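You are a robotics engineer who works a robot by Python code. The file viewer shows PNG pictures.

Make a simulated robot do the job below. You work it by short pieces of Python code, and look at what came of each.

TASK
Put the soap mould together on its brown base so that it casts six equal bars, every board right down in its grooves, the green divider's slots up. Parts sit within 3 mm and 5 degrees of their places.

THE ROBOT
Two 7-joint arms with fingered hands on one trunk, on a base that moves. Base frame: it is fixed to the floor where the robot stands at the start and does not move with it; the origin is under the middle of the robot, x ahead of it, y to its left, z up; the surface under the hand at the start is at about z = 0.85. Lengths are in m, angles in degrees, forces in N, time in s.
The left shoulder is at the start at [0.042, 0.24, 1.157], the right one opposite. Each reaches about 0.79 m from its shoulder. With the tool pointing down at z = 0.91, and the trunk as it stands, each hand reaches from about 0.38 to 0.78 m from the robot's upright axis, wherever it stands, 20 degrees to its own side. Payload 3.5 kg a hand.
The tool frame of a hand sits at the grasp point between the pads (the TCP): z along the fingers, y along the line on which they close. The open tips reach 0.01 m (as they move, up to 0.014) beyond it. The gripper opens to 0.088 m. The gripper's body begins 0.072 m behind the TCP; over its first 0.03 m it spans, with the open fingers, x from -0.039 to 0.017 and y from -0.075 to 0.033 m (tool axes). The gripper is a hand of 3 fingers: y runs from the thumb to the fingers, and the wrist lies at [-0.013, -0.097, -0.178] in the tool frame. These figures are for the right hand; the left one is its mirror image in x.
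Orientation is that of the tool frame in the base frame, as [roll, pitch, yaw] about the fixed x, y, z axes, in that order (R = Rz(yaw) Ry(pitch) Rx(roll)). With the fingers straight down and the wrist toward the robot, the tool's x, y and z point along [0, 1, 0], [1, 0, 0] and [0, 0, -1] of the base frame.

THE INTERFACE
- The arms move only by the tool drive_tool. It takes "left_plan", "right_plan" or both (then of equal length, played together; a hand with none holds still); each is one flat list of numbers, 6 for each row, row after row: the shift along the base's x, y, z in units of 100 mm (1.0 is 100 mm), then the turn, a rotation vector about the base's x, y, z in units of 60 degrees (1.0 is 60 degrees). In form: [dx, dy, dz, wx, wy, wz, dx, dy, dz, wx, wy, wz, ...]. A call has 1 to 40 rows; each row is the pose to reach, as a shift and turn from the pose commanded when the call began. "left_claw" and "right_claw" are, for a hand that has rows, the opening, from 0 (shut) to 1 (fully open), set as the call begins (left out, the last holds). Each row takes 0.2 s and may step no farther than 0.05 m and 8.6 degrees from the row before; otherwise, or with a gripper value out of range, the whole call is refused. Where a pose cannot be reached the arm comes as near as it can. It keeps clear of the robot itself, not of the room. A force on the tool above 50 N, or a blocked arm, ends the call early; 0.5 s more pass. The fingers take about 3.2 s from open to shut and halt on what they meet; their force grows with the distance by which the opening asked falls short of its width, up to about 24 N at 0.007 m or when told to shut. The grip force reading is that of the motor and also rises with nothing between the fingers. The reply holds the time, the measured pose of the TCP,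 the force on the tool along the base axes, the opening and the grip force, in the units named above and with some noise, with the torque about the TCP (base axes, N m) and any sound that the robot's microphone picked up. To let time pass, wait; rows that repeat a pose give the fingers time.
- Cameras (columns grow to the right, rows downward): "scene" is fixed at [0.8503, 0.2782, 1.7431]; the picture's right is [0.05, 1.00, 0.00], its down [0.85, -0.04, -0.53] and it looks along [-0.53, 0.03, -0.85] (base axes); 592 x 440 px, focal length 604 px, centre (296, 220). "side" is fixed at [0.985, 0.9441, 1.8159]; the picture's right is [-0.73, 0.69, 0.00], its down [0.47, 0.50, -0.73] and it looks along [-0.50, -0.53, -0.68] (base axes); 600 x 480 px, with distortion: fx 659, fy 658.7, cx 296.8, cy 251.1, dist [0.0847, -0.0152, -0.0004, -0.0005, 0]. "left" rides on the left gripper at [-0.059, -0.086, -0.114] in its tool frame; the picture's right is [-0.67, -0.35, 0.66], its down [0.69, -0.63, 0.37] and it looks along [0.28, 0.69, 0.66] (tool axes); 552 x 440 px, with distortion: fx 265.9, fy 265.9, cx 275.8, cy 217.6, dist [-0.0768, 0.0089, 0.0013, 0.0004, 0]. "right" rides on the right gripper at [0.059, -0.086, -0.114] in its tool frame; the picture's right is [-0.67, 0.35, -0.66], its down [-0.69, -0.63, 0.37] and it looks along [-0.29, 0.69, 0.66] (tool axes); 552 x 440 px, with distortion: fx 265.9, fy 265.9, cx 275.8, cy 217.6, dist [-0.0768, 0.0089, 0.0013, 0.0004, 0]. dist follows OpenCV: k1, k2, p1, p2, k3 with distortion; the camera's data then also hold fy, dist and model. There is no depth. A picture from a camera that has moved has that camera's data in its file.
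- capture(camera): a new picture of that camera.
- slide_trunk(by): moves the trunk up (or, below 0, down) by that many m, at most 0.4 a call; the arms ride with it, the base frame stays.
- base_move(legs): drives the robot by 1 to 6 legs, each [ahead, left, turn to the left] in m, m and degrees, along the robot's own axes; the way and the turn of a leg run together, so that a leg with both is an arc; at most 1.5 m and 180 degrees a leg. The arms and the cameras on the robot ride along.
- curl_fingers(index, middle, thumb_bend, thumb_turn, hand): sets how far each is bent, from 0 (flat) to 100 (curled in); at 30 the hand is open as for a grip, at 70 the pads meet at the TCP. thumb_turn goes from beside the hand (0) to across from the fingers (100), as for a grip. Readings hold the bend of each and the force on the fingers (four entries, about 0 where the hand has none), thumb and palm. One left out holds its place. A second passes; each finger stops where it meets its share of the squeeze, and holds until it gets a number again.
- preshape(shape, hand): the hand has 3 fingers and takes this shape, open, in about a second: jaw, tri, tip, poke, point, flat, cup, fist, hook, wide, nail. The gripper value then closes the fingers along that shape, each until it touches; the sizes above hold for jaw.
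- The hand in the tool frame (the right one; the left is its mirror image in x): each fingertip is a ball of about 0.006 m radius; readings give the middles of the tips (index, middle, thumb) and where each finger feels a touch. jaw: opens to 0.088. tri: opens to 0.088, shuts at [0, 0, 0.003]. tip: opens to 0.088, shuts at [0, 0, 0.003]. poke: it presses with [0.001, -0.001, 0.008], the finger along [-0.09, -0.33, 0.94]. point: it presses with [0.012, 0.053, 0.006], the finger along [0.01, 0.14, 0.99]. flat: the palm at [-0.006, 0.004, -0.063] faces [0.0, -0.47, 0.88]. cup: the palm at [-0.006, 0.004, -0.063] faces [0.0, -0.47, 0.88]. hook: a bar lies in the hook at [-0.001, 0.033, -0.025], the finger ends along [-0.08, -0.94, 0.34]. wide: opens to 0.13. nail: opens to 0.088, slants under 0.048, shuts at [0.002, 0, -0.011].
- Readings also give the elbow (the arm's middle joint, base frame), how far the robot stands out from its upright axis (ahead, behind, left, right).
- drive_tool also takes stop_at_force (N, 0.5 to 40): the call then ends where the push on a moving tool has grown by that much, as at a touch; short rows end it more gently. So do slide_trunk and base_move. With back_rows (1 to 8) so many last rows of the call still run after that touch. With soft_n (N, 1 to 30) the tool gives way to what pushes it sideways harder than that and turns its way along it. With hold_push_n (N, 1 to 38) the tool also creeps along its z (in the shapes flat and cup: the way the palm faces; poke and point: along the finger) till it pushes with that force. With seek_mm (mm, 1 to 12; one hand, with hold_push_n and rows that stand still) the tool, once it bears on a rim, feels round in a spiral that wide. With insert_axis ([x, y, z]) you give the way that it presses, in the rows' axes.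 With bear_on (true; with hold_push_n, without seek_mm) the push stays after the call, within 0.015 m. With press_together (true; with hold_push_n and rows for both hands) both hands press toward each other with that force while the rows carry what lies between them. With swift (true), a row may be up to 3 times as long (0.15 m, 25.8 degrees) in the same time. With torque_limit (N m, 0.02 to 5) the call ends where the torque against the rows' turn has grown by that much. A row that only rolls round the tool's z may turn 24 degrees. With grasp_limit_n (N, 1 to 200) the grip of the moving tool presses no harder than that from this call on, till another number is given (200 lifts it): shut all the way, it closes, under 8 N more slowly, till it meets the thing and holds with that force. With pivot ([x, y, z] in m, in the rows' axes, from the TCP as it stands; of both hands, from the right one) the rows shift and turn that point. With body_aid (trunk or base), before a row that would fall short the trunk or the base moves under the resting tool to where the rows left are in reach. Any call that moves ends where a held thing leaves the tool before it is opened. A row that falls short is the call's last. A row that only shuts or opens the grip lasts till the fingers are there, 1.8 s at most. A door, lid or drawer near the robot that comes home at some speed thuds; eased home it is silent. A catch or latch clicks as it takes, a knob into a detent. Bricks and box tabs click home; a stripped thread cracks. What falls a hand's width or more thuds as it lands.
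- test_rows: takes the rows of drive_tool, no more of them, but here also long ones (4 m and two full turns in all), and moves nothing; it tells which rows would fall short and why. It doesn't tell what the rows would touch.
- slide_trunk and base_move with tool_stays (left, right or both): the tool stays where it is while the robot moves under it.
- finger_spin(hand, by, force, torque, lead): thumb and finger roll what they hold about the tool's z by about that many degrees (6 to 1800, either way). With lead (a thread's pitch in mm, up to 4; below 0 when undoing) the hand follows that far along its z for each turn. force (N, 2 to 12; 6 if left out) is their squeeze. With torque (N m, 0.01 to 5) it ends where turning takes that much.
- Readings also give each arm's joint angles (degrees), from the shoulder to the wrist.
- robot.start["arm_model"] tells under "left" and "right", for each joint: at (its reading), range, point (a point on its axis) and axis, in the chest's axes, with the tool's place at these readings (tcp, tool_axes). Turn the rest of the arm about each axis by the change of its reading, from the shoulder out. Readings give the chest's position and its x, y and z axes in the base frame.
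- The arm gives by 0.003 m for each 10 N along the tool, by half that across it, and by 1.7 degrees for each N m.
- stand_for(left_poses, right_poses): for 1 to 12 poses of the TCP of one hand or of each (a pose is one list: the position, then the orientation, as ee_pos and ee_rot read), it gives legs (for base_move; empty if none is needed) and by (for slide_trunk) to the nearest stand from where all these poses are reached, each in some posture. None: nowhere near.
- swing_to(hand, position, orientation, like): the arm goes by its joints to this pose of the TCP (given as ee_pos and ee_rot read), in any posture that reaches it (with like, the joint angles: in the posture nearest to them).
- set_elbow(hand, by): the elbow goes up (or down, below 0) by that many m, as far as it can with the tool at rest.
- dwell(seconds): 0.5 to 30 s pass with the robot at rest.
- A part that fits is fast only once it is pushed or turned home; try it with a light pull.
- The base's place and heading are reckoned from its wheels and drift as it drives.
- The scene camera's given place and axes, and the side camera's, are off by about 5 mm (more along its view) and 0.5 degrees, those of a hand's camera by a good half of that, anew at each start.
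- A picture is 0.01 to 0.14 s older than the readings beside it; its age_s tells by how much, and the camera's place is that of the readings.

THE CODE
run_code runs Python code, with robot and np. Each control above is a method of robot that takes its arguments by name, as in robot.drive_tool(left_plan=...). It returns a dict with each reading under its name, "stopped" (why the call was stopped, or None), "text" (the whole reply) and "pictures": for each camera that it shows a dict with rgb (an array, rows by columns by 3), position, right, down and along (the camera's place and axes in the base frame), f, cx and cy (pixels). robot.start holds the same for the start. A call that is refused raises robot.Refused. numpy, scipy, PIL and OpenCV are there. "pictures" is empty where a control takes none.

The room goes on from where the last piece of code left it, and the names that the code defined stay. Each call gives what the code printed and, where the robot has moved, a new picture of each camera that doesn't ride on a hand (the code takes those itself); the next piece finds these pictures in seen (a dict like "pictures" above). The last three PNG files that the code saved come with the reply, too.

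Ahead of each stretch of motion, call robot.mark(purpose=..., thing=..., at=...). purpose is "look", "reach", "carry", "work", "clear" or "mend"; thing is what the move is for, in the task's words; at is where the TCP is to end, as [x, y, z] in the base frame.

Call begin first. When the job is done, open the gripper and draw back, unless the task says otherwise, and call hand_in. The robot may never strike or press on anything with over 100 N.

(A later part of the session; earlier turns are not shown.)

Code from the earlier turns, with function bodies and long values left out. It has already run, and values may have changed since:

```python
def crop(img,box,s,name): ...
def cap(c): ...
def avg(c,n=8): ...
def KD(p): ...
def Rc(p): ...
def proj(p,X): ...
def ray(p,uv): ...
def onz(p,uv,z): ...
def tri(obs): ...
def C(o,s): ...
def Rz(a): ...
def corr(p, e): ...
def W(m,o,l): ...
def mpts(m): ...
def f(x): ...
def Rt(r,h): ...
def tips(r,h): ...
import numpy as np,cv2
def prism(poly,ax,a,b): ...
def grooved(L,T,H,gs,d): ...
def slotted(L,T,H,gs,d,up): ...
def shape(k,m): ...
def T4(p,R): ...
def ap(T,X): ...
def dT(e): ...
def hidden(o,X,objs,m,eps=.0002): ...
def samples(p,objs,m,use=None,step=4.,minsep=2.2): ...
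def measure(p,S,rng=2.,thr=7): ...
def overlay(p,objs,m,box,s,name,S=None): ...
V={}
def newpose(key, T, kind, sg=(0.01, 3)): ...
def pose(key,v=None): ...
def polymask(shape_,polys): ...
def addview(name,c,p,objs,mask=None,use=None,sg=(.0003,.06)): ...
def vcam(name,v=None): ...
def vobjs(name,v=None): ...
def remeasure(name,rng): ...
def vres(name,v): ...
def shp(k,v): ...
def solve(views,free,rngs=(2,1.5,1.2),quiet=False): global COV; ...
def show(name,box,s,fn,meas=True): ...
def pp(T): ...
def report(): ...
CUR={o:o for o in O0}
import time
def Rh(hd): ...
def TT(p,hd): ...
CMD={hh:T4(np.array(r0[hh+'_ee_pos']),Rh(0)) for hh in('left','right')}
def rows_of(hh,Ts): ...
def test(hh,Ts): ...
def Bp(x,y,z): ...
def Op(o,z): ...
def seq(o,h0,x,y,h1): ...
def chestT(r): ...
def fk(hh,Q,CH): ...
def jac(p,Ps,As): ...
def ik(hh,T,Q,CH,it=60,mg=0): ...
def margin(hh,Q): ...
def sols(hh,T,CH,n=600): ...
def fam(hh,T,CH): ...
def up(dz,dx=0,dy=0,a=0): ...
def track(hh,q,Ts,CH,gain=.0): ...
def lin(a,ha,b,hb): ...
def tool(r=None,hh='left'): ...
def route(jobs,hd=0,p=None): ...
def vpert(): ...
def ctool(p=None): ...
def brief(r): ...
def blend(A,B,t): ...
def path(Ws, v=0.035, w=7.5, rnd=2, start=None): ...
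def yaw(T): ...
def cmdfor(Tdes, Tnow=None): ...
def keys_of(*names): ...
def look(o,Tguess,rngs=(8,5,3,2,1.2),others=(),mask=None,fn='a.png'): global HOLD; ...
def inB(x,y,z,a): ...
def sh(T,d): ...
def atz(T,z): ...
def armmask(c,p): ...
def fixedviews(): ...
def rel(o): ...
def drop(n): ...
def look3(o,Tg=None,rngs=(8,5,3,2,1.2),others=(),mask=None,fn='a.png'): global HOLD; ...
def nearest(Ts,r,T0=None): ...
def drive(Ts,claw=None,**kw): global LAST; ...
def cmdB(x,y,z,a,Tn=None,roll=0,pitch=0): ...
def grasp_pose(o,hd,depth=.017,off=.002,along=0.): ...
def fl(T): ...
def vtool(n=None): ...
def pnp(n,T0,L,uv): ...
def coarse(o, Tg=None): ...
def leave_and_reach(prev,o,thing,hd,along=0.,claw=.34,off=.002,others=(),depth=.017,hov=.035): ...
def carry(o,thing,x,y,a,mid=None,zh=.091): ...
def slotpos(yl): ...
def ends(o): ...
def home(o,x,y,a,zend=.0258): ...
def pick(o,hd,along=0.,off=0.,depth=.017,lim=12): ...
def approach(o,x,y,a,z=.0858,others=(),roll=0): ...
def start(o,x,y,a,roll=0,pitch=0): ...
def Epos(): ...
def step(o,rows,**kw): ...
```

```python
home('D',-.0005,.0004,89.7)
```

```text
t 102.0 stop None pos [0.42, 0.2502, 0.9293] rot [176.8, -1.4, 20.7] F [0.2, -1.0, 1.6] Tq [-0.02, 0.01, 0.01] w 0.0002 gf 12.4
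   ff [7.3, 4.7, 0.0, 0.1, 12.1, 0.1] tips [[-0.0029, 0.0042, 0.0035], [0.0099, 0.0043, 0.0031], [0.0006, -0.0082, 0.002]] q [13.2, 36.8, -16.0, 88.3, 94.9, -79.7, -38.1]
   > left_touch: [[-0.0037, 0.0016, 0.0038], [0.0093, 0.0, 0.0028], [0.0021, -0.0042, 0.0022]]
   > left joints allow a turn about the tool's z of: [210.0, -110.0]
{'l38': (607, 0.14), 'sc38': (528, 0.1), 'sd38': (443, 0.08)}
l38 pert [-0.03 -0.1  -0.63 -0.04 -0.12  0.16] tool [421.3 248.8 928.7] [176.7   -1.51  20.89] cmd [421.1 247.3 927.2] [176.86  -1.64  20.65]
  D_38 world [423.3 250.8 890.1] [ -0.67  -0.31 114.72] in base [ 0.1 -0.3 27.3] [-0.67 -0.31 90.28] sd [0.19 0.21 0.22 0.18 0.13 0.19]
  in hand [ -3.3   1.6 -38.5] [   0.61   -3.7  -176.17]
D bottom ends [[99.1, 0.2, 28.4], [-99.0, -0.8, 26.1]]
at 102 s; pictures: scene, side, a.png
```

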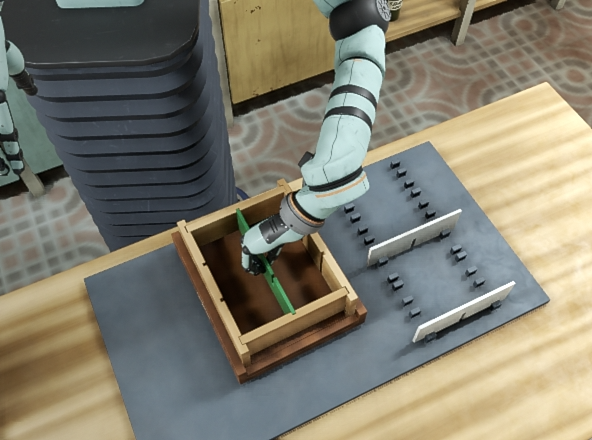

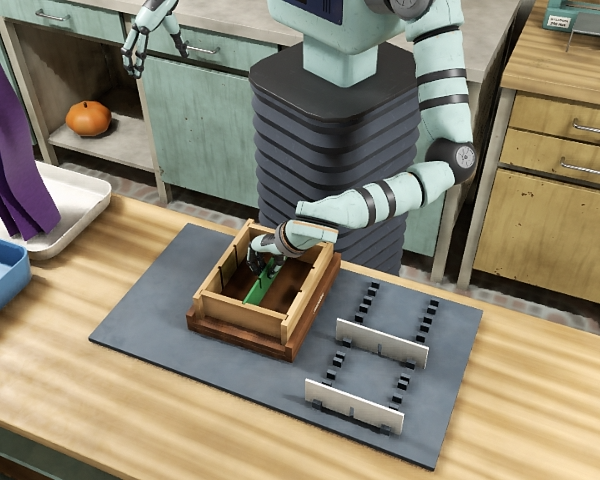

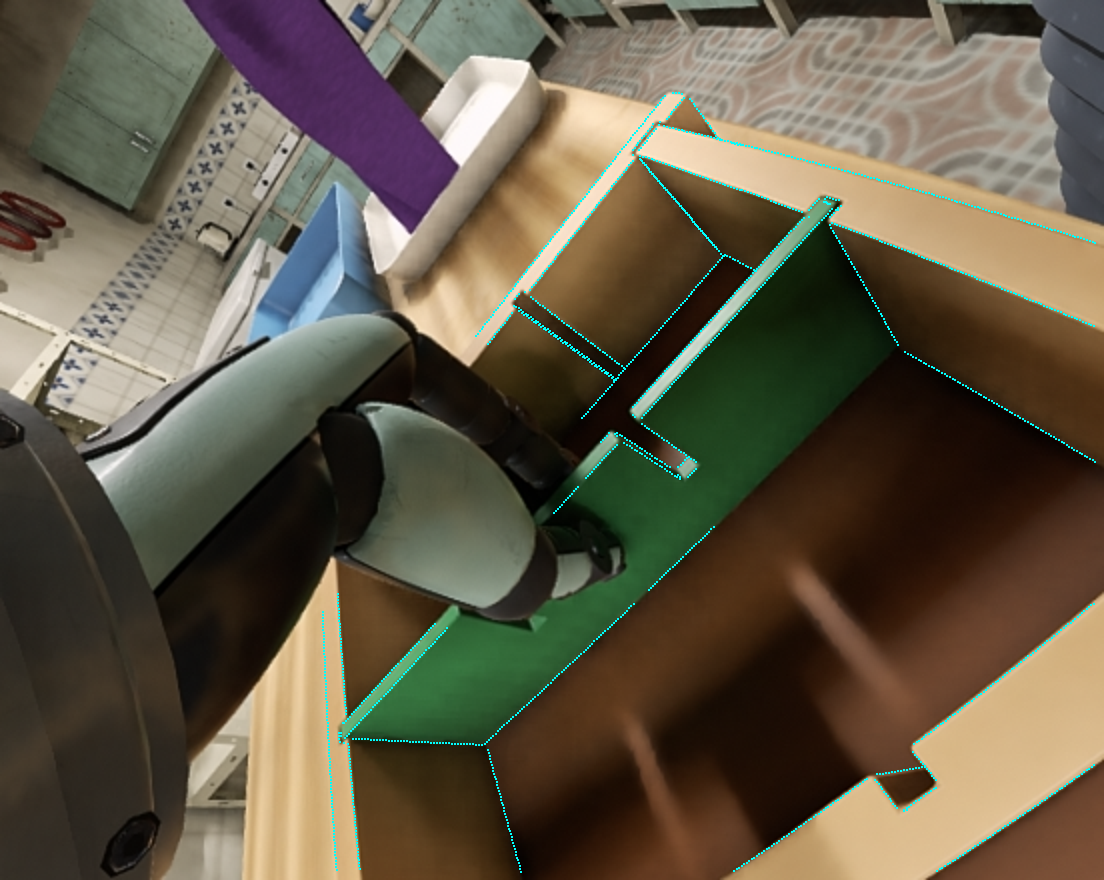

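```python
for n in('l38','sc38','sd38'): drop(n)
look3('D',inB(-.0005,.0004,.0278,89.7),(3,2,1.2),others=['E1','E2','L1','L2']);ends('D');print(Epos())
```

```text
{'l39': (648, 0.1), 'sc39': (541, 0.09), 'sd39': (446, 0.08)}
l39 pert [-0.13  0.34 -0.45  0.14 -0.02  0.07] tool [421.3 248.8 928.7] [176.7   -1.51  20.89] cmd [421.1 247.3 927.2] [176.86  -1.64  20.65]
  D_39 world [422.5 250.9 890.5] [ -0.09  -0.11 114.2 ] in base [-0.6  0.1 27.7] [-0.09 -0.11 89.76] sd [0.11 0.12 0.13 0.09 0.12 0.06]
  E1_39 world [514.7 292.3 890.4] [-0.03  0.12 24.23] in base [100.3  -0.3  27.5] [-0.03  0.12 -0.21] sd [0.14 0.15 0.15 0.09 0.14 0.07]
  E2_39 world [330.6 210.4 890.5] [  -0.15   -0.1  -155.84] in base [-101.1    1.3   27.7] [ -0.15  -0.1  179.72] sd [0.13 0.24 0.2  0.24 0.09 0.13]
  L1_39 world [386.7 329.5 879.2] [  0.31   0.15 114.45] in base [-0.8 86.5 16.3] [ 0.31  0.15 90.01] sd [0.21 0.19 0.18 0.13 0.18 0.04]
  L2_39 world [458.5 172.2 878.6] [  0.04   0.12 -65.58] in base [ -0.4 -86.4  15.8] [  0.04   0.12 -90.02] sd [0.32 0.12 0.12 0.07 0.28 0.05]
  in hand [ -3.7   0.9 -38.1] [   1.22   -3.49 -176.69]
D bottom ends [[98.4, -0.3, 27.9], [-99.7, 0.5, 27.5]]
[array([-0.1001,  0.0011,  0.0831]), array([ 0.0996, -0.0003,  0.0829])]
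at 102 s; pictures: a.png
```

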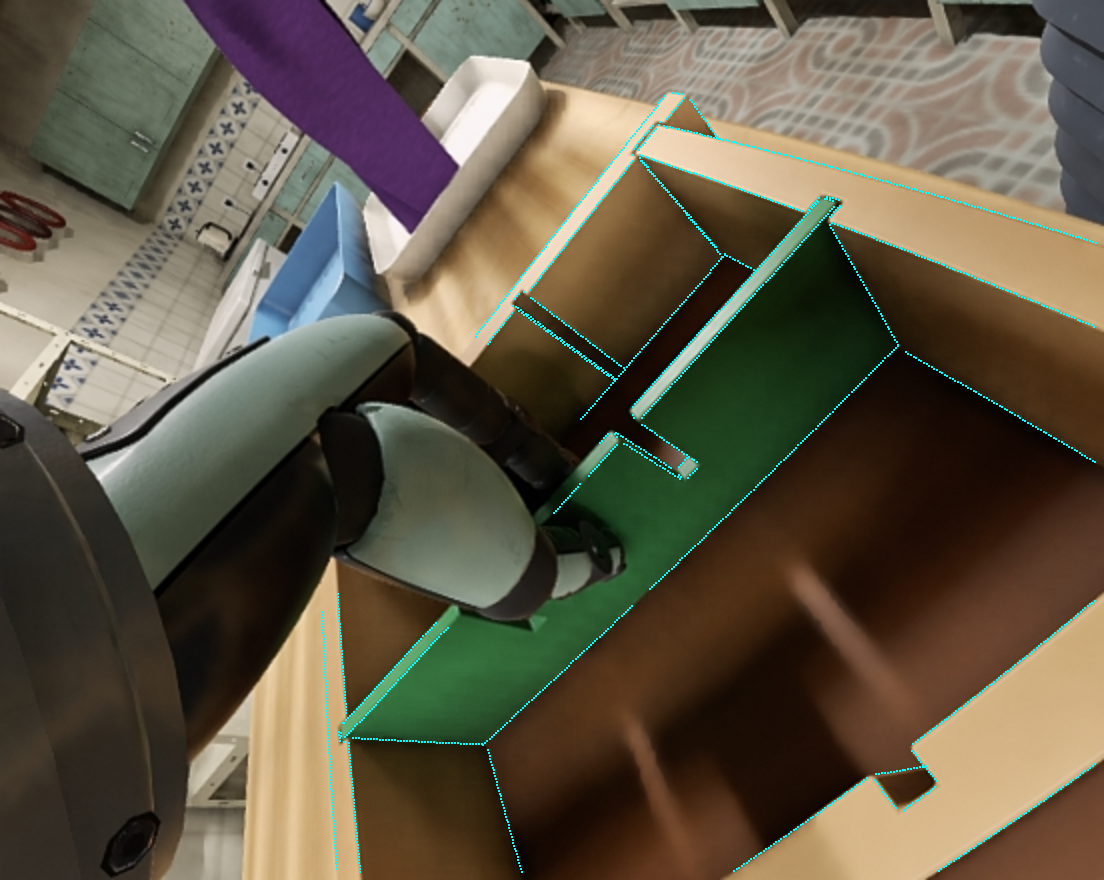

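```python
CMD['left']=vtool()
leave_and_reach('green divider','W1','white divider',yaw(pose('W1')),along=.02,claw=.30,off=0,others=['D'])
assert np.linalg.norm(vtool()[:3,3]-CMD['left'][:3,3])<.006
pick('W1',yaw(pose('W1')),along=.02,off=.001,depth=.015)
```

```text
t 103.6 stop None pos [0.4193, 0.249, 0.9288] rot [176.8, -1.4, 20.7] F [0.0, 0.1, -0.5] Tq [-0.02, -0.01, -0.03] w 0.0247 gf 0.0
   ff [0.0, 0.1, 0.0, 0.0, 0.0, 0.0] tips [[-0.005, 0.0187, 0.0038], [0.0083, 0.0184, 0.0037], [0.0006, -0.02, 0.003]] q [13.1, 36.8, -16.0, 88.2, 94.9, -79.6, -38.2]
   > left_mean force: [0.01, -0.05, 0.56]
   > left joints allow a turn about the tool's z of: [210.0, -110.0]
18 every row is in reach
left fingertips at the last pose, as now bent (base frame): [[0.377, 0.515, 0.93], [0.371, 0.528, 0.93], [0.339, 0.505, 0.931]]
t 107.6 stop None pos [0.3577, 0.5115, 0.9336] rot [-179.7, -0.3, 112.6] F [0.6, 0.5, 0.3] Tq [0.01, -0.02, -0.04] w 0.0248 gf 0.0
   ff [0.1, 0.0, 0.0, 0.0, 0.0, 0.0] tips [[-0.005, 0.0187, 0.0038], [0.0083, 0.0184, 0.0037], [0.0006, -0.02, 0.003]] q [-11.2, 38.5, 11.4, 98.6, 47.0, -67.9, 37.3]
   > left joints allow a turn about the tool's z of: [250.0, -150.0]
{'l40': (344, 0.22), 'sc40': (599, 0.09), 'sd40': (529, 0.08)}
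l40 pert [-0.23 -0.17 -0.05 -0.13 -0.04 -0.01] tool [358.2 511.6 934.2] [-179.81   -0.5   112.53] cmd [359.4 512.4 936.2] [180.     0.   112.79]
  D_40 world [422.3 250.8 890.8] [ -0.01   0.01 114.19] in base [-0.9  0.1 28. ] [-0.01  0.01 89.75] sd [0.13 0.23 0.18 0.18 0.15 0.06]
t 108.9 stop None pos [0.3595, 0.5125, 0.9043] rot [-180.0, 0.5, 112.9] F [-0.3, -0.4, -0.2] Tq [-0.03, 0.05, -0.01] w 0.0248 gf 0.1
   ff [0.0, 0.1, 0.1, 0.1, 0.0, 0.0] tips [[-0.005, 0.0187, 0.0038], [0.0083, 0.0184, 0.0037], [0.0006, -0.02, 0.003]] q [-10.2, 36.7, 9.8, 92.6, 44.4, -61.0, 33.7]
   > left joints allow a turn about the tool's z of: [130.0, -150.0]
t 110.6 stop None pos [0.3598, 0.5127, 0.9044] rot [-180.0, 0.5, 112.9] F [0.9, 0.1, -0.8] Tq [-0.03, -0.05, -0.01] w 0.0 gf 11.4
   ff [9.0, 3.9, 0.0, 0.0, 12.5, 0.0] tips [[-0.0056, 0.004, 0.0044], [0.0102, 0.0042, 0.0036], [-0.0013, -0.0088, 0.0029]] q [-10.2, 36.6, 9.8, 92.7, 44.3, -61.0, 33.8]
   > left_mean force: [0.01, 0.08, 0.12]
   > left_touch: [[-0.0064, 0.0002, 0.0038], [0.0096, -0.0001, 0.0041], [-0.0004, -0.0053, 0.0029]]
   > left joints allow a turn about the tool's z of: [130.0, -150.0]
coarse [-0.0007 -0.0006 -0.001   0.2939  1.0539 -0.022 ] -3.9232546562780706 -3.3984906907267516
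{'l41': (396, 0.27), 'sc41': (593, 0.09), 'sd41': (522, 0.08)}
l41 pert [-0.91 -0.3  -0.43  0.05 -0.09 -0.01] tool [360.  513.4 902.3] [-179.93    0.35  113.  ] cmd [360.3 512.8 903.2] [180.     0.   112.79]
  W1_41 world [365.9 493.5 862.9] [ 0.17  1.5  22.88] in base [ 48.2 244.3   0. ] [ 0.17  1.5  -1.56] sd [0.1  0.11 0.14 0.1  0.11 0.07]
  in hand [ -2.3 -20.4 -39.6] [ 0.52  1.44 -0.11]
at 111 s; pictures: scene, side, a.png, b.png
```

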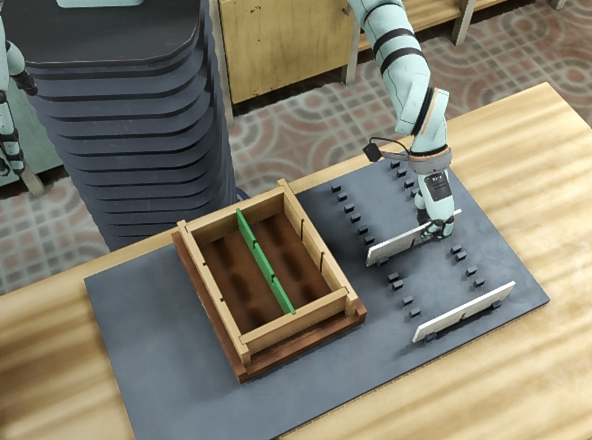

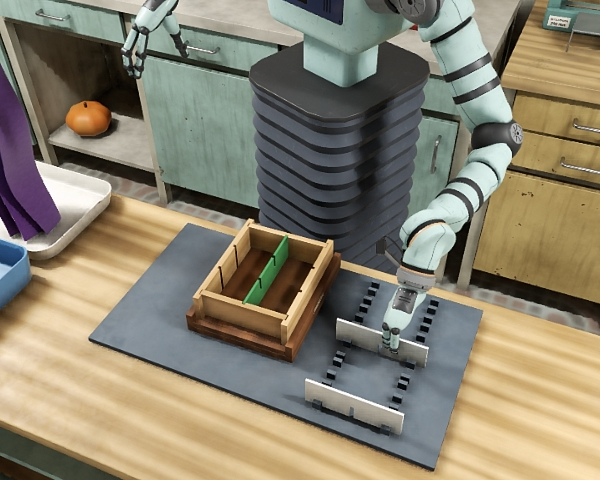

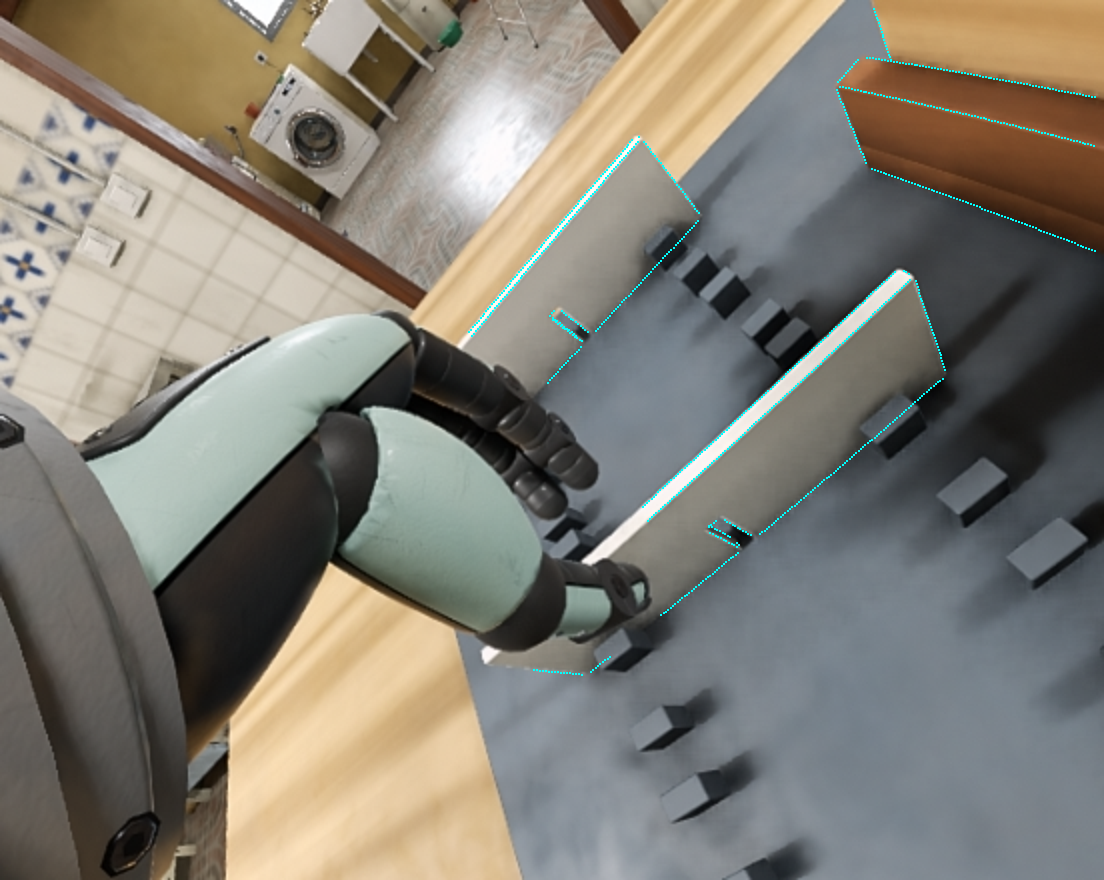

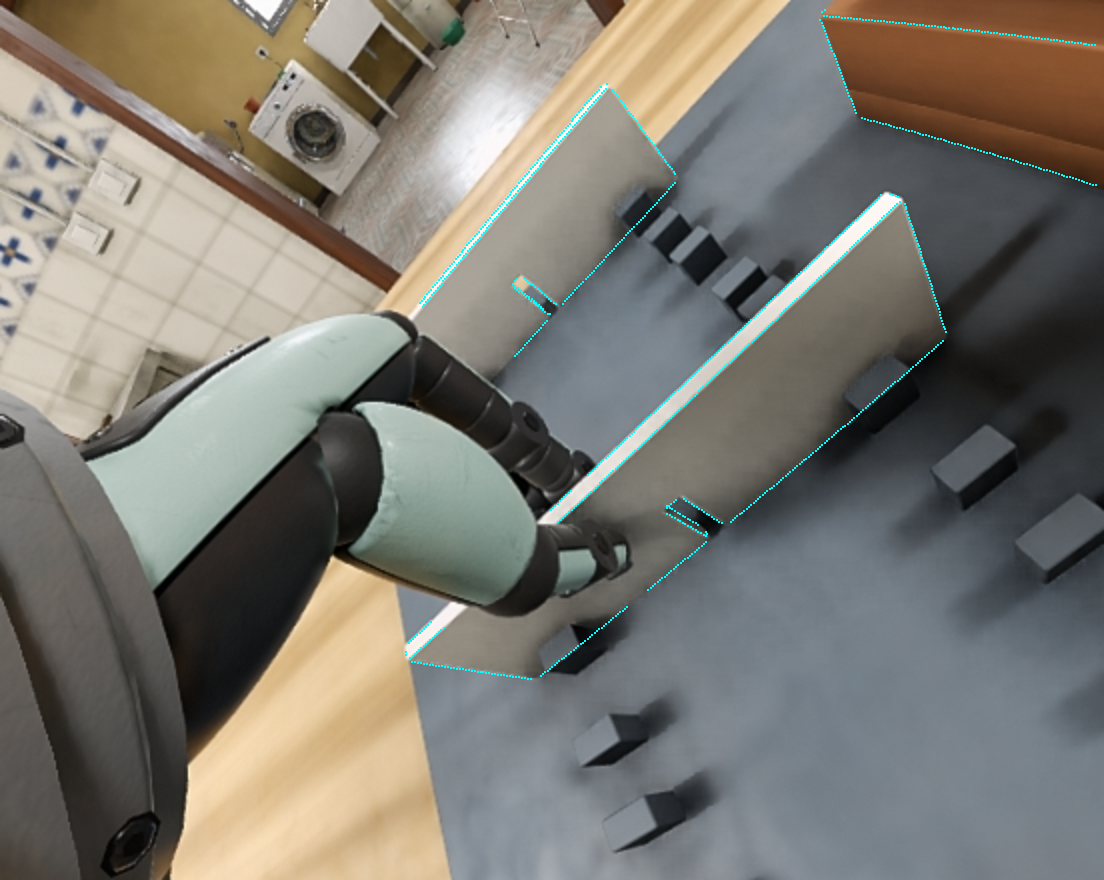

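```python
carry('W1','white divider',-.0331,.0002,0,zh=.094);ends('W1')
def Dslots(): return ap(rel('D'),np.array([[0,V['Ly1'],V['Dh']],[0,-V['Ly1'],V['Dh']]]))
print(slotpos(-V['Ly1']),Dslots())
```

```text
[385.5 257.  996.3] [178.56   0.52 114.55]
17 every row is in reach
left fingertips at the last pose, as now bent (base frame): [[0.39, 0.253, 0.993], [0.385, 0.268, 0.993], [0.377, 0.252, 0.994]]
t 114.5 stop None pos [0.385, 0.2558, 0.9975] rot [178.5, 0.7, 114.5] F [-0.5, 0.1, -0.2] Tq [0.01, 0.04, 0.0] w 0.0 gf 12.3
   ff [8.9, 4.2, 0.0, 0.0, 13.1, 0.0] tips [[-0.006, 0.0028, 0.0039], [0.0087, 0.0043, 0.0033], [0.0008, -0.0088, 0.0017]] q [0.6, 19.9, -15.1, 124.0, 28.6, -109.7, 79.5]
   > left_touch: [[-0.0037, 0.0003, 0.004], [0.0098, -0.0001, 0.0037], [0.0002, -0.005, 0.0029]]
   > left joints allow a turn about the tool's z of: [320.0, -50.0]
coarse [-0.0002  0.0005 -0.0019  2.0456  1.3426 -2.5779] -4.234897072208126 -1.4964592712166633
{'l42': (859, 0.19), 'sc42': (547, 0.08), 'sd42': (457, 0.09)}
l42 pert [-1.09 -0.71 -0.76 -0.1  -0.03  0.22] tool [385.9 255.5 997.4] [178.51   0.61 114.55] cmd [385.5 257.  996.3] [178.56   0.52 114.55]
  W1_42 world [390.2 236.6 957.8] [ 2.15  1.25 21.8 ] in base [-36.    0.5  95. ] [ 2.15  1.25 -2.64] sd [0.05 0.05 0.07 0.07 0.07 0.05]
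  in hand [ -5.  -18.5 -39.6] [ 2.68  2.77 -2.74]
W1 bottom ends [[-40.0, -83.5, 91.8], [-32.1, 84.6, 98.1]]
(array([-0.033 , -0.0856,  0.0832]), array([-0.0329,  0.0858,  0.084 ])) [[-0.0334  0.0003  0.0832]
 [ 0.0316 -0.      0.0832]]
at 114 s; pictures: scene, side, a.png
```

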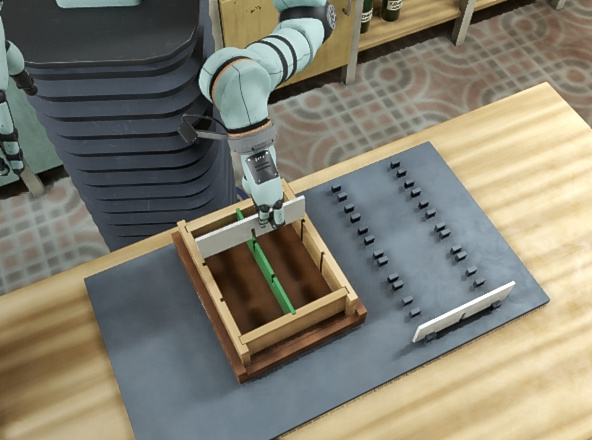

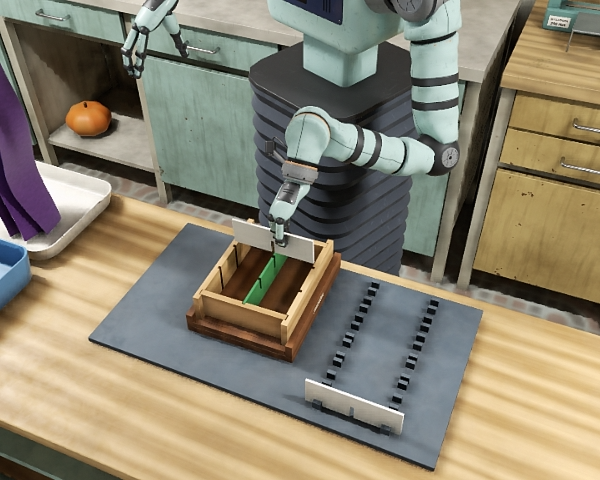

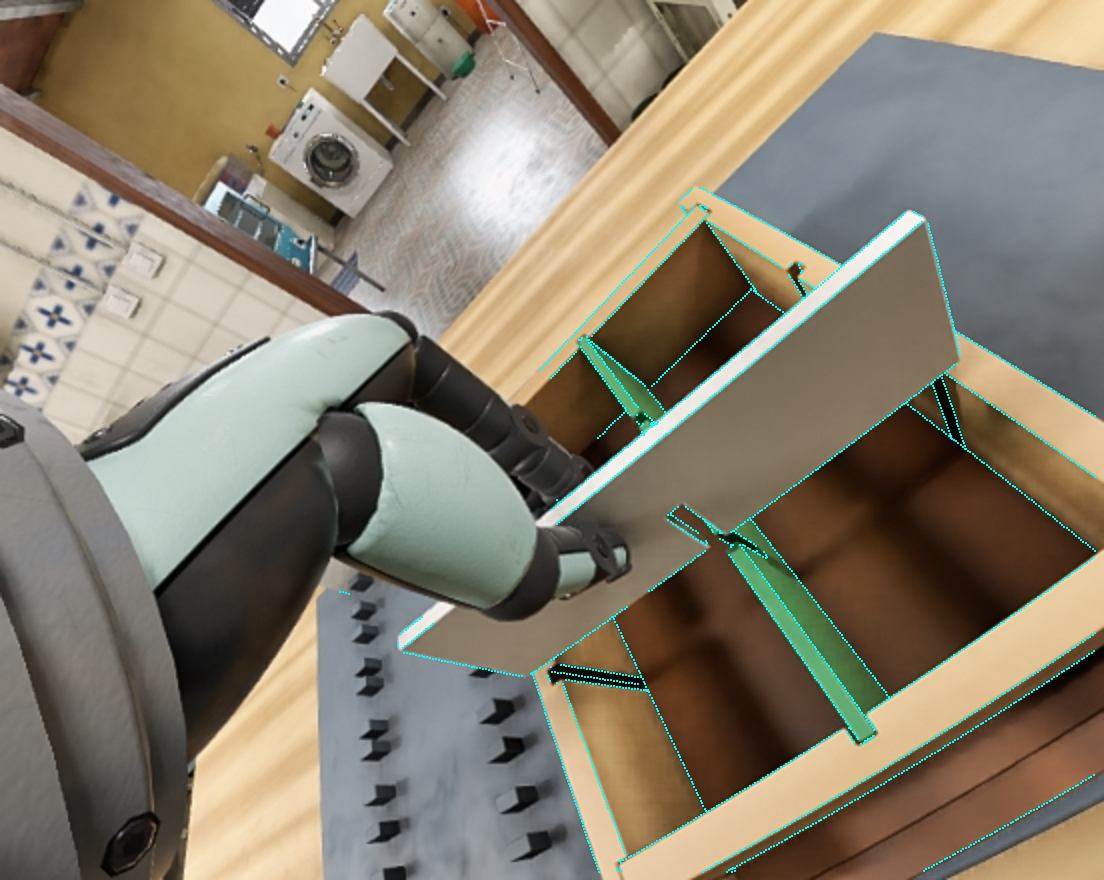

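```python
approach('W1',-.0331,.0002,0,z=.0868,roll=.8,others=['L1','L2','D']);print(slotpos(-V['Ly1']),Dslots())
```

```text
t 115.7 stop None pos [0.3855, 0.2581, 0.9874] rot [177.5, 2.0, 117.2] F [-0.4, 0.2, -0.3] Tq [0.02, -0.01, -0.06] w 0.0 gf 12.3
   ff [8.9, 4.2, 0.0, 0.0, 13.2, 0.0] tips [[-0.006, 0.0028, 0.0039], [0.0087, 0.0043, 0.0033], [0.0008, -0.0088, 0.0017]] q [-0.7, 20.0, -15.9, 122.8, 24.8, -106.0, 81.4]
   > left_touch: [[-0.0053, -0.001, 0.0043], [0.0094, 0.0001, 0.0027], [0.0005, -0.0047, 0.0025]]
   > left joints allow a turn about the tool's z of: [320.0, -50.0]
coarse [ 0.0012 -0.0001 -0.003  -0.5671  0.1924 -0.169 ] -4.177925353181595 -3.849300456877111
{'l43': (862, 0.13), 'sc43': (550, 0.09), 'sd43': (466, 0.08)}
l43 pert [ 0.15 -0.34  0.26  0.07  0.18  0.13] tool [385.7 258.8 988.9] [177.39   1.79 117.3 ] cmd [386.3 258.2 987.7] [177.38   1.92 117.18]
  W1_43 world [392.5 238.8 948.1] [ 0.84  0.24 24.45] in base [-33.    1.5  85.2] [0.84 0.24 0.01] sd [0.05 0.07 0.08 0.08 0.07 0.05]
  L1_43 world [387.1 329.6 878.7] [  0.03   0.21 114.43] in base [-0.3 86.4 15.9] [ 0.03  0.21 89.99] sd [0.21 0.13 0.12 0.09 0.19 0.05]
  L2_43 world [458.5 172.1 878.5] [  0.06  -0.01 -65.6 ] in base [ -0.5 -86.5  15.6] [  0.06  -0.01 -90.04] sd [0.15 0.13 0.11 0.08 0.13 0.04]
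  D_43 world [422.4 250.8 890.9] [  0.15   0.08 114.08] in base [-0.8  0.1 28. ] [ 0.15  0.08 89.64] sd [0.09 0.19 0.13 0.15 0.1  0.04]
  in hand [ -5.1 -19.6 -41.3] [ 2.5   2.94 -2.85]
W1 bottom ends [[-33.0, -82.7, 84.0], [-33.0, 85.7, 86.5]]
(array([-0.033 , -0.0856,  0.0831]), array([-0.0328,  0.0858,  0.0833])) [[-0.0332  0.0004  0.0834]
 [ 0.0318 -0.0001  0.0832]]
at 116 s; pictures: scene, side, a.png
```

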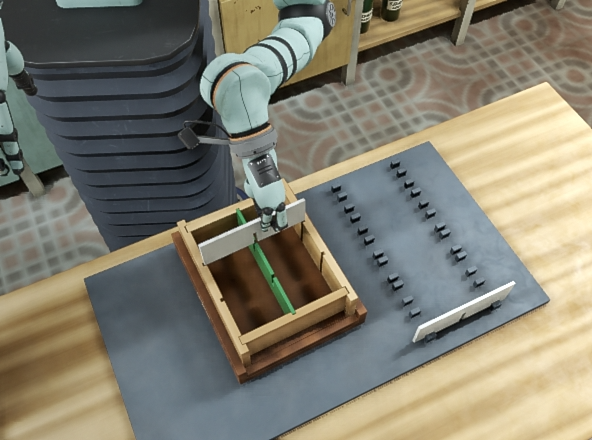

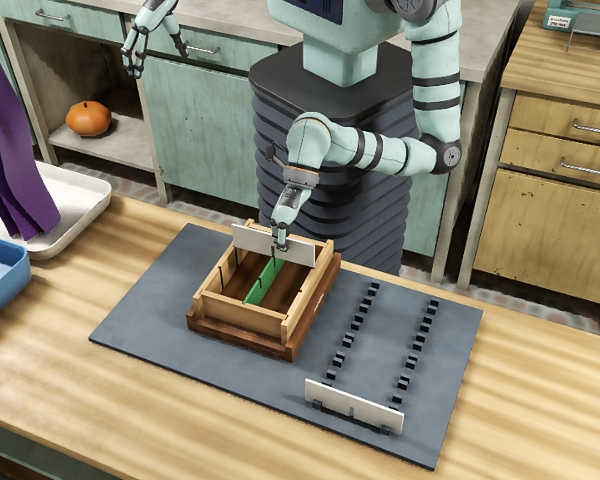

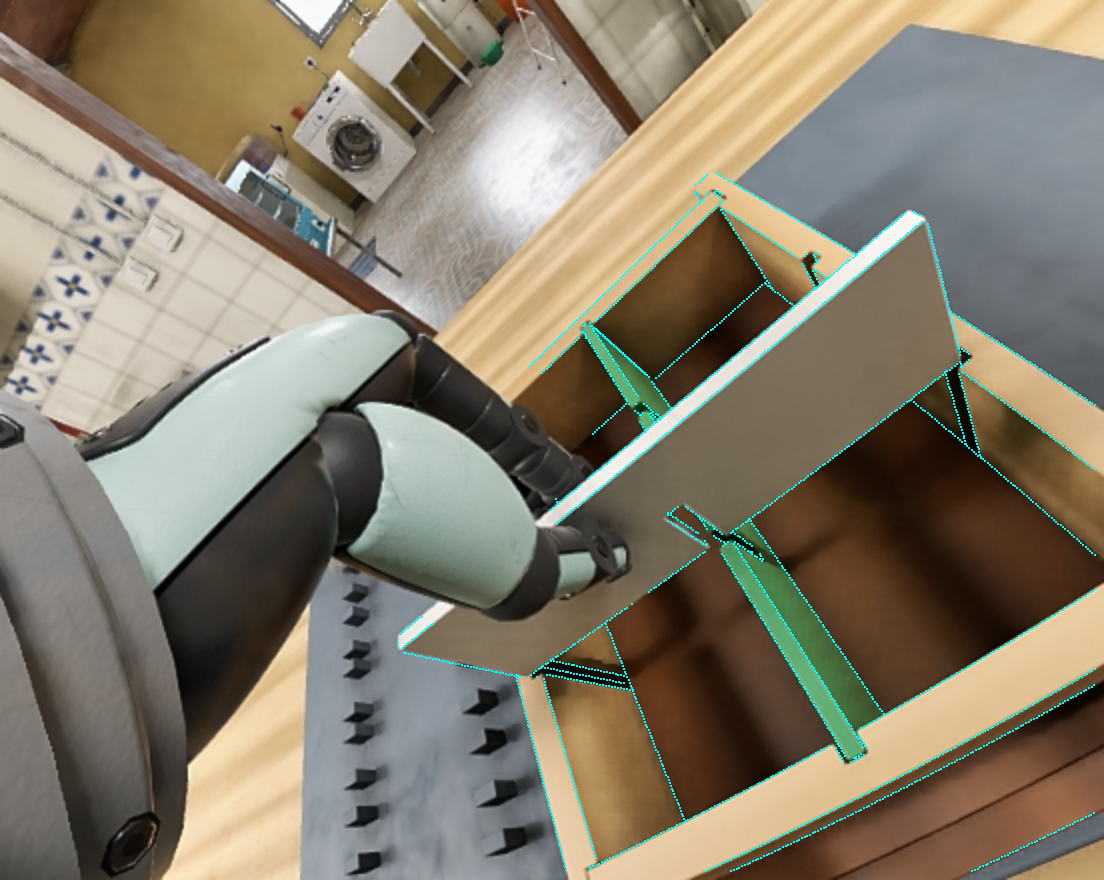

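```python
step('W1',[(-33,.9,84,0,.8,.2),(-33,.4,82.5,0,.7,.2),(-33,.4,80.5,0,.5,.1),(-33,.4,78,0,.3,0),(-33,.4,74,0,0,0),(-33,.4,69,0,0,0),(-33,.4,64,0,0,0),(-33,.4,60,0,0,0)],stop_at_force=4)
```

```text
t 117.7 stop None pos [0.3857, 0.2586, 0.9625] rot [177.0, 2.8, 117.2] F [-0.3, 0.1, -0.5] Tq [0.0, 0.01, 0.02] w 0.0 gf 11.9
   ff [9.3, 3.6, 0.0, 0.0, 13.1, 0.0] tips [[-0.006, 0.0028, 0.0039], [0.0088, 0.0044, 0.0045], [-0.0011, -0.0087, 0.0032]] q [-2.1, 21.6, -18.1, 119.2, 20.8, -98.1, 81.7]
   > left_touch: [[-0.0043, 0.0005, 0.0035], [0.0083, -0.0004, 0.0043], [-0.0007, -0.005, 0.0034]]
   > left joints allow a turn about the tool's z of: [320.0, -50.0]
coarse [ 0.0015 -0.0001 -0.002  -0.811   1.0568  0.3998] -3.875356786108003 -3.492797355087099
{'l44': (884, 0.22), 'sc44': (548, 0.11), 'sd44': (471, 0.1)}
l44 pert [-0.16 -0.   -0.54  0.12  0.23  0.13] tool [386.7 258.9 962.6] [176.94   2.66 117.27] cmd [386.4 257.7 962.2] [177.18   2.78 117.17]
  W1_44 world [393.9 237.2 922.7] [-1.35 -0.04 24.28] in base [-32.4  -0.5  59.8] [-1.35 -0.04 -0.16] sd [0.05 0.06 0.06 0.07 0.08 0.05]
  in hand [ -5.7 -20.7 -40.7] [ 1.15  3.15 -2.99]
W1 bottom ends [[-32.6, -84.7, 61.8], [-32.2, 83.6, 57.8]]
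at 118 s; pictures: scene, side, a.png
```

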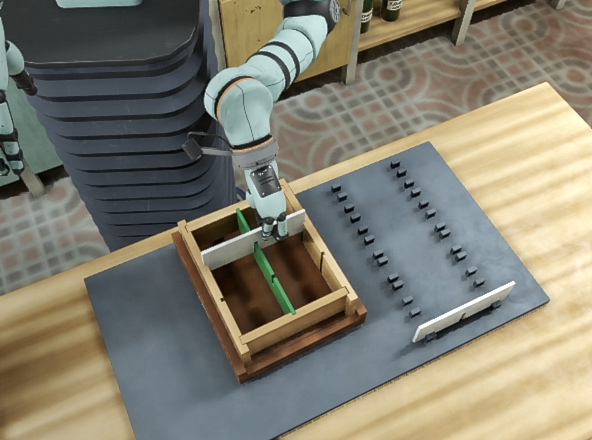

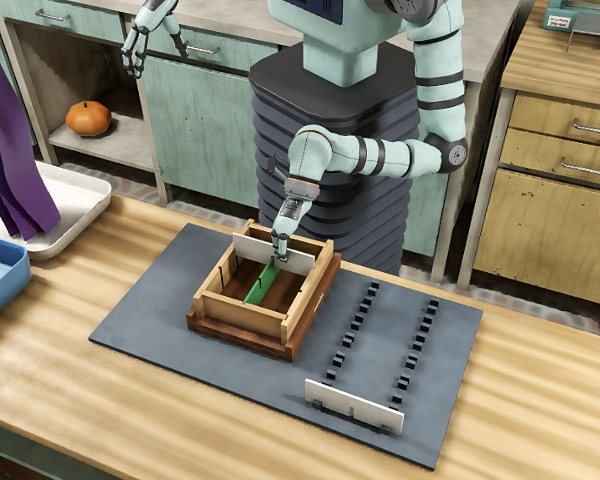

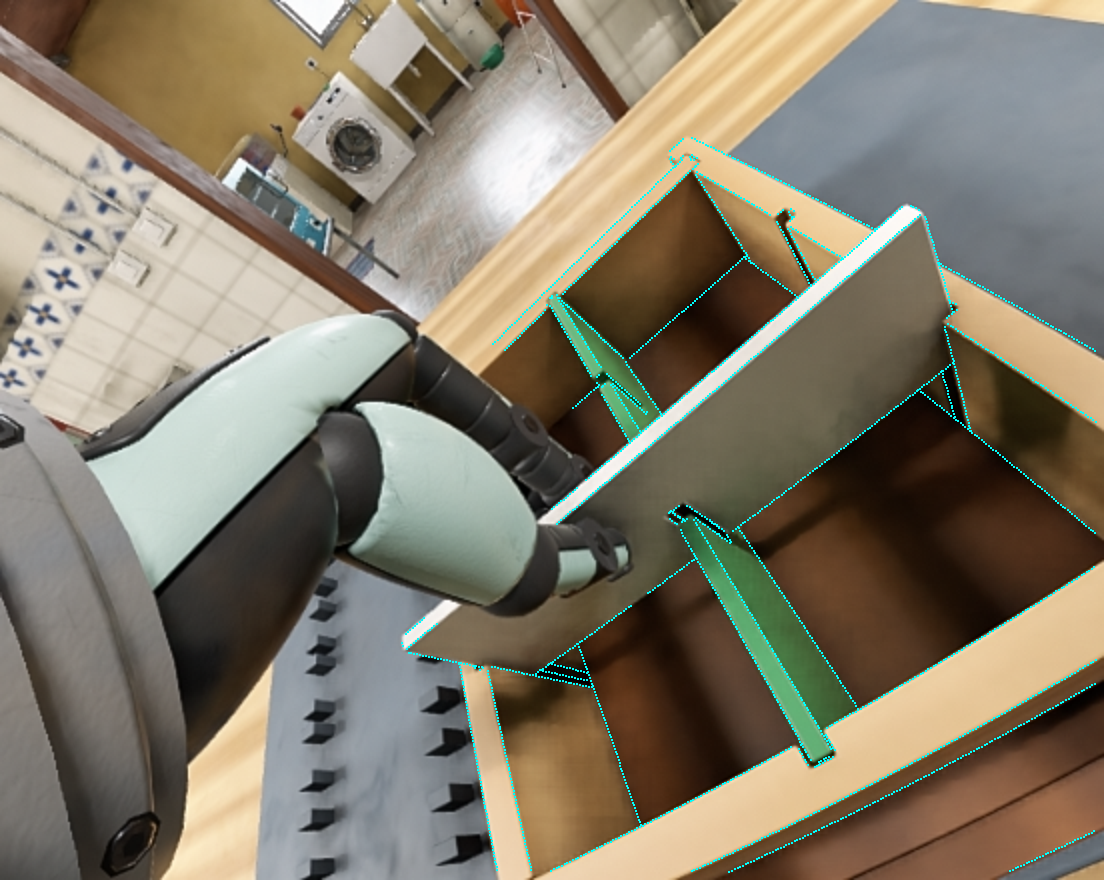

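```python
step('W1',[(-33.2,.1,59,-.1,-.7,0),(-33.3,.2,57.5,-.1,-.6,0),(-33.3,.2,55.5,-.1,-.6,0),(-33.3,.2,53.5,-.1,-.6,0),(-33.3,.2,51,-.1,-.6,0),(-33.3,.2,48,-.1,-.6,0)],stop_at_force=4)
```

```text
t 119.4 stop None pos [0.3857, 0.2579, 0.9527] rot [177.2, 2.2, 117.2] F [1.3, 0.4, -0.4] Tq [0.02, 0.01, -0.01] w 0.0 gf 12.0
   ff [9.8, 4.0, 0.0, 0.1, 13.0, 0.0] tips [[-0.006, 0.0028, 0.0039], [0.0088, 0.0044, 0.0045], [-0.0011, -0.0087, 0.0032]] q [-2.3, 21.6, -19.0, 117.6, 19.4, -96.6, 81.8]
   > left_touch: [[-0.006, -0.0004, 0.0036], [0.0091, 0.0004, 0.0042], [-0.0011, -0.0049, 0.003]]
   > left joints allow a turn about the tool's z of: [320.0, -50.0]
coarse [ 0.0023 -0.002  -0.0034  1.5306  0.0827  1.6475] -3.785560534857827 -3.522109458840975
{'l45': (862, 0.26), 'sc45': (550, 0.11), 'sd45': (470, 0.1)}
l45 pert [-0.8  -0.52 -0.96 -0.1   0.13  0.25] tool [386.3 257.1 951.4] [177.2    2.11 117.17] cmd [385.4 257.5 950.7] [177.18   2.02 117.22]
  W1_45 world [393.1 236.6 911.9] [-0.36 -0.09 24.28] in base [-33.3  -0.7  49.1] [-0.36 -0.09 -0.16] sd [0.06 0.06 0.06 0.07 0.08 0.05]
  in hand [ -5.3 -19.9 -40.1] [ 1.61  2.81 -2.9 ]
W1 bottom ends [[-33.6, -84.9, 49.6], [-33.1, 83.5, 48.5]]
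at 119 s; pictures: scene, side, a.png
```

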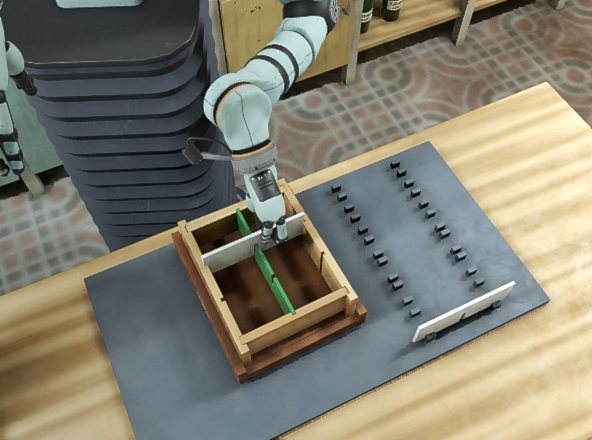

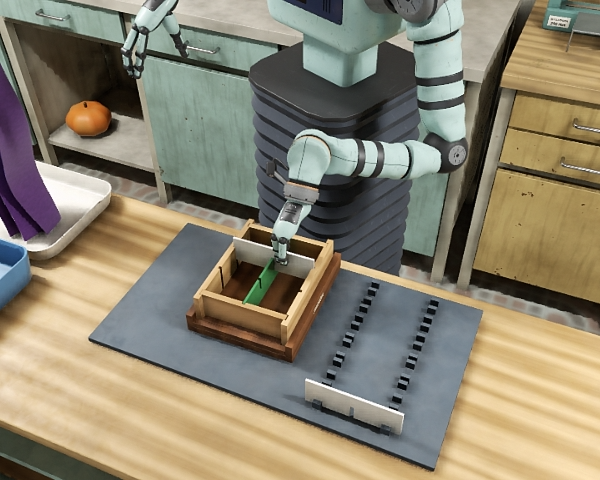

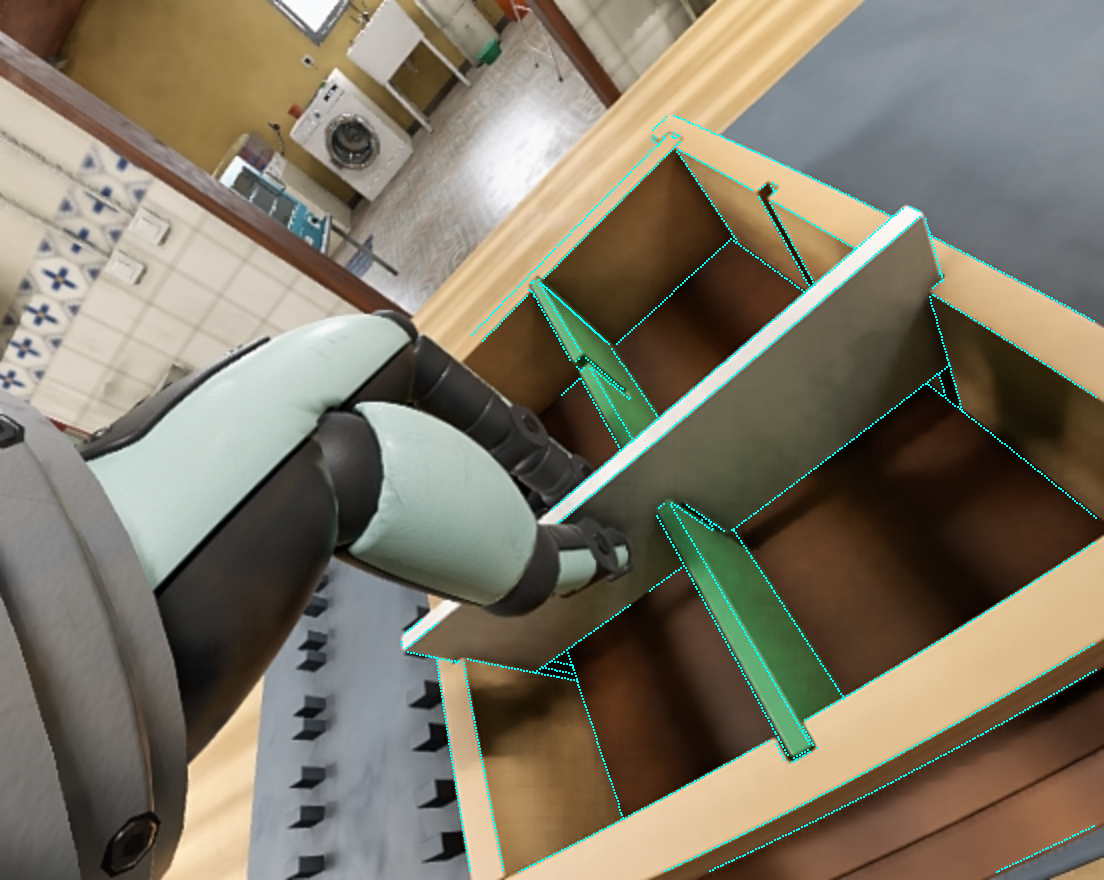

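```python
home('W1',-.0331,-.0002,-.1,zend=.0255)
look3('W1',pose(CUR['W1']),(2,1.2),others=['E1','E2','L1','L2','D']);ends('W1');print(slotpos(V['Ly1']),Dslots())
```

```text
t 121.0 stop None pos [0.3854, 0.2584, 0.9311] rot [176.9, 1.7, 117.1] F [0.0, -0.8, 6.7] Tq [-0.04, 0.02, -0.02] w 0.0 gf 11.8
   ff [9.8, 4.2, 0.1, 0.0, 14.3, 0.0] tips [[-0.006, 0.0028, 0.0039], [0.0088, 0.0044, 0.0045], [-0.0011, -0.0087, 0.0032]] q [-2.3, 23.1, -21.4, 114.1, 16.7, -92.2, 83.2]
   > left_touch: [[-0.0059, -0.0008, 0.0036], [0.0094, 0.0002, 0.0046], [-0.0012, -0.005, 0.0028]]
   > left joints allow a turn about the tool's z of: [320.0, -50.0]
{'l46': (762, 0.14), 'sc46': (516, 0.11), 'sd46': (449, 0.1)}
l46 pert [ 0.79 -0.86 -0.01  0.12  0.17  0.1 ] tool [384.5 259.5 931. ] [176.96   1.6  117.25] cmd [385.6 257.8 927.2] [177.26   1.66 117.29]
  W1_46 world [390.  239.1 894.1] [ 0.09 -1.26 24.36] in base [-35.2   2.8  31.2] [ 0.09 -1.26 -0.08] sd [0.17 0.13 0.14 0.16 0.17 0.13]
  in hand [ -6.5 -19.6 -37.2] [ 1.53  1.86 -2.93]
W1 bottom ends [[-35.3, -81.4, 31.1], [-35.0, 87.0, 31.3]]
{'l47': (608, 0.08), 'sc47': (520, 0.09), 'sd47': (452, 0.08)}
l47 pert [ 0.23 -0.11  0.69  0.1   0.09 -0.05] tool [384.5 259.5 931. ] [176.96   1.6  117.25] cmd [385.6 257.8 927.2] [177.26   1.66 117.29]
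  W1_47 world [390.1 239.2 894.1] [-0.04 -1.43 24.44] in base [-35.    2.9  31.2] [-0.04 -1.43 -0.  ] sd [0.17 0.16 0.18 0.17 0.17 0.13]
  E1_47 world [514.5 292.5 890.4] [-0.06  0.2  24.26] in base [100.3  -0.1  27.6] [-0.06  0.2  -0.18] sd [0.14 0.19 0.13 0.1  0.15 0.08]
  E2_47 world [330.9 210.2 890.8] [  -0.02   -0.01 -155.62] in base [-100.9    0.9   28. ] [ -0.02  -0.01 179.94] sd [0.07 0.17 0.16 0.13 0.08 0.05]
  L1_47 world [387.  329.4 879. ] [  0.04   0.33 114.4 ] in base [-0.5 86.3 16.2] [ 0.04  0.33 89.96] sd [0.24 0.17 0.15 0.09 0.22 0.05]
  L2_47 world [458.3 172.2 878.6] [ -0.02  -0.64 -65.6 ] in base [ -0.6 -86.4  15.7] [ -0.02  -0.64 -90.04] sd [0.18 0.16 0.14 0.09 0.15 0.05]
  D_47 world [422.6 250.9 890.8] [  0.11  -0.02 114.18] in base [-0.6  0.1 28. ] [ 0.11 -0.02 89.74] sd [0.14 0.27 0.2  0.26 0.16 0.07]
  in hand [ -6.3 -19.5 -37.2] [ 1.41  1.69 -2.85]
W1 bottom ends [[-35.0, -81.3, 31.3], [-35.0, 87.1, 31.1]]
(array([ 0.0319, -0.0848,  0.0832]), array([0.032 , 0.0858, 0.0836])) [[-0.033   0.0002  0.0833]
 [ 0.032  -0.0001  0.0832]]
at 121 s; pictures: scene, side, a.png
```

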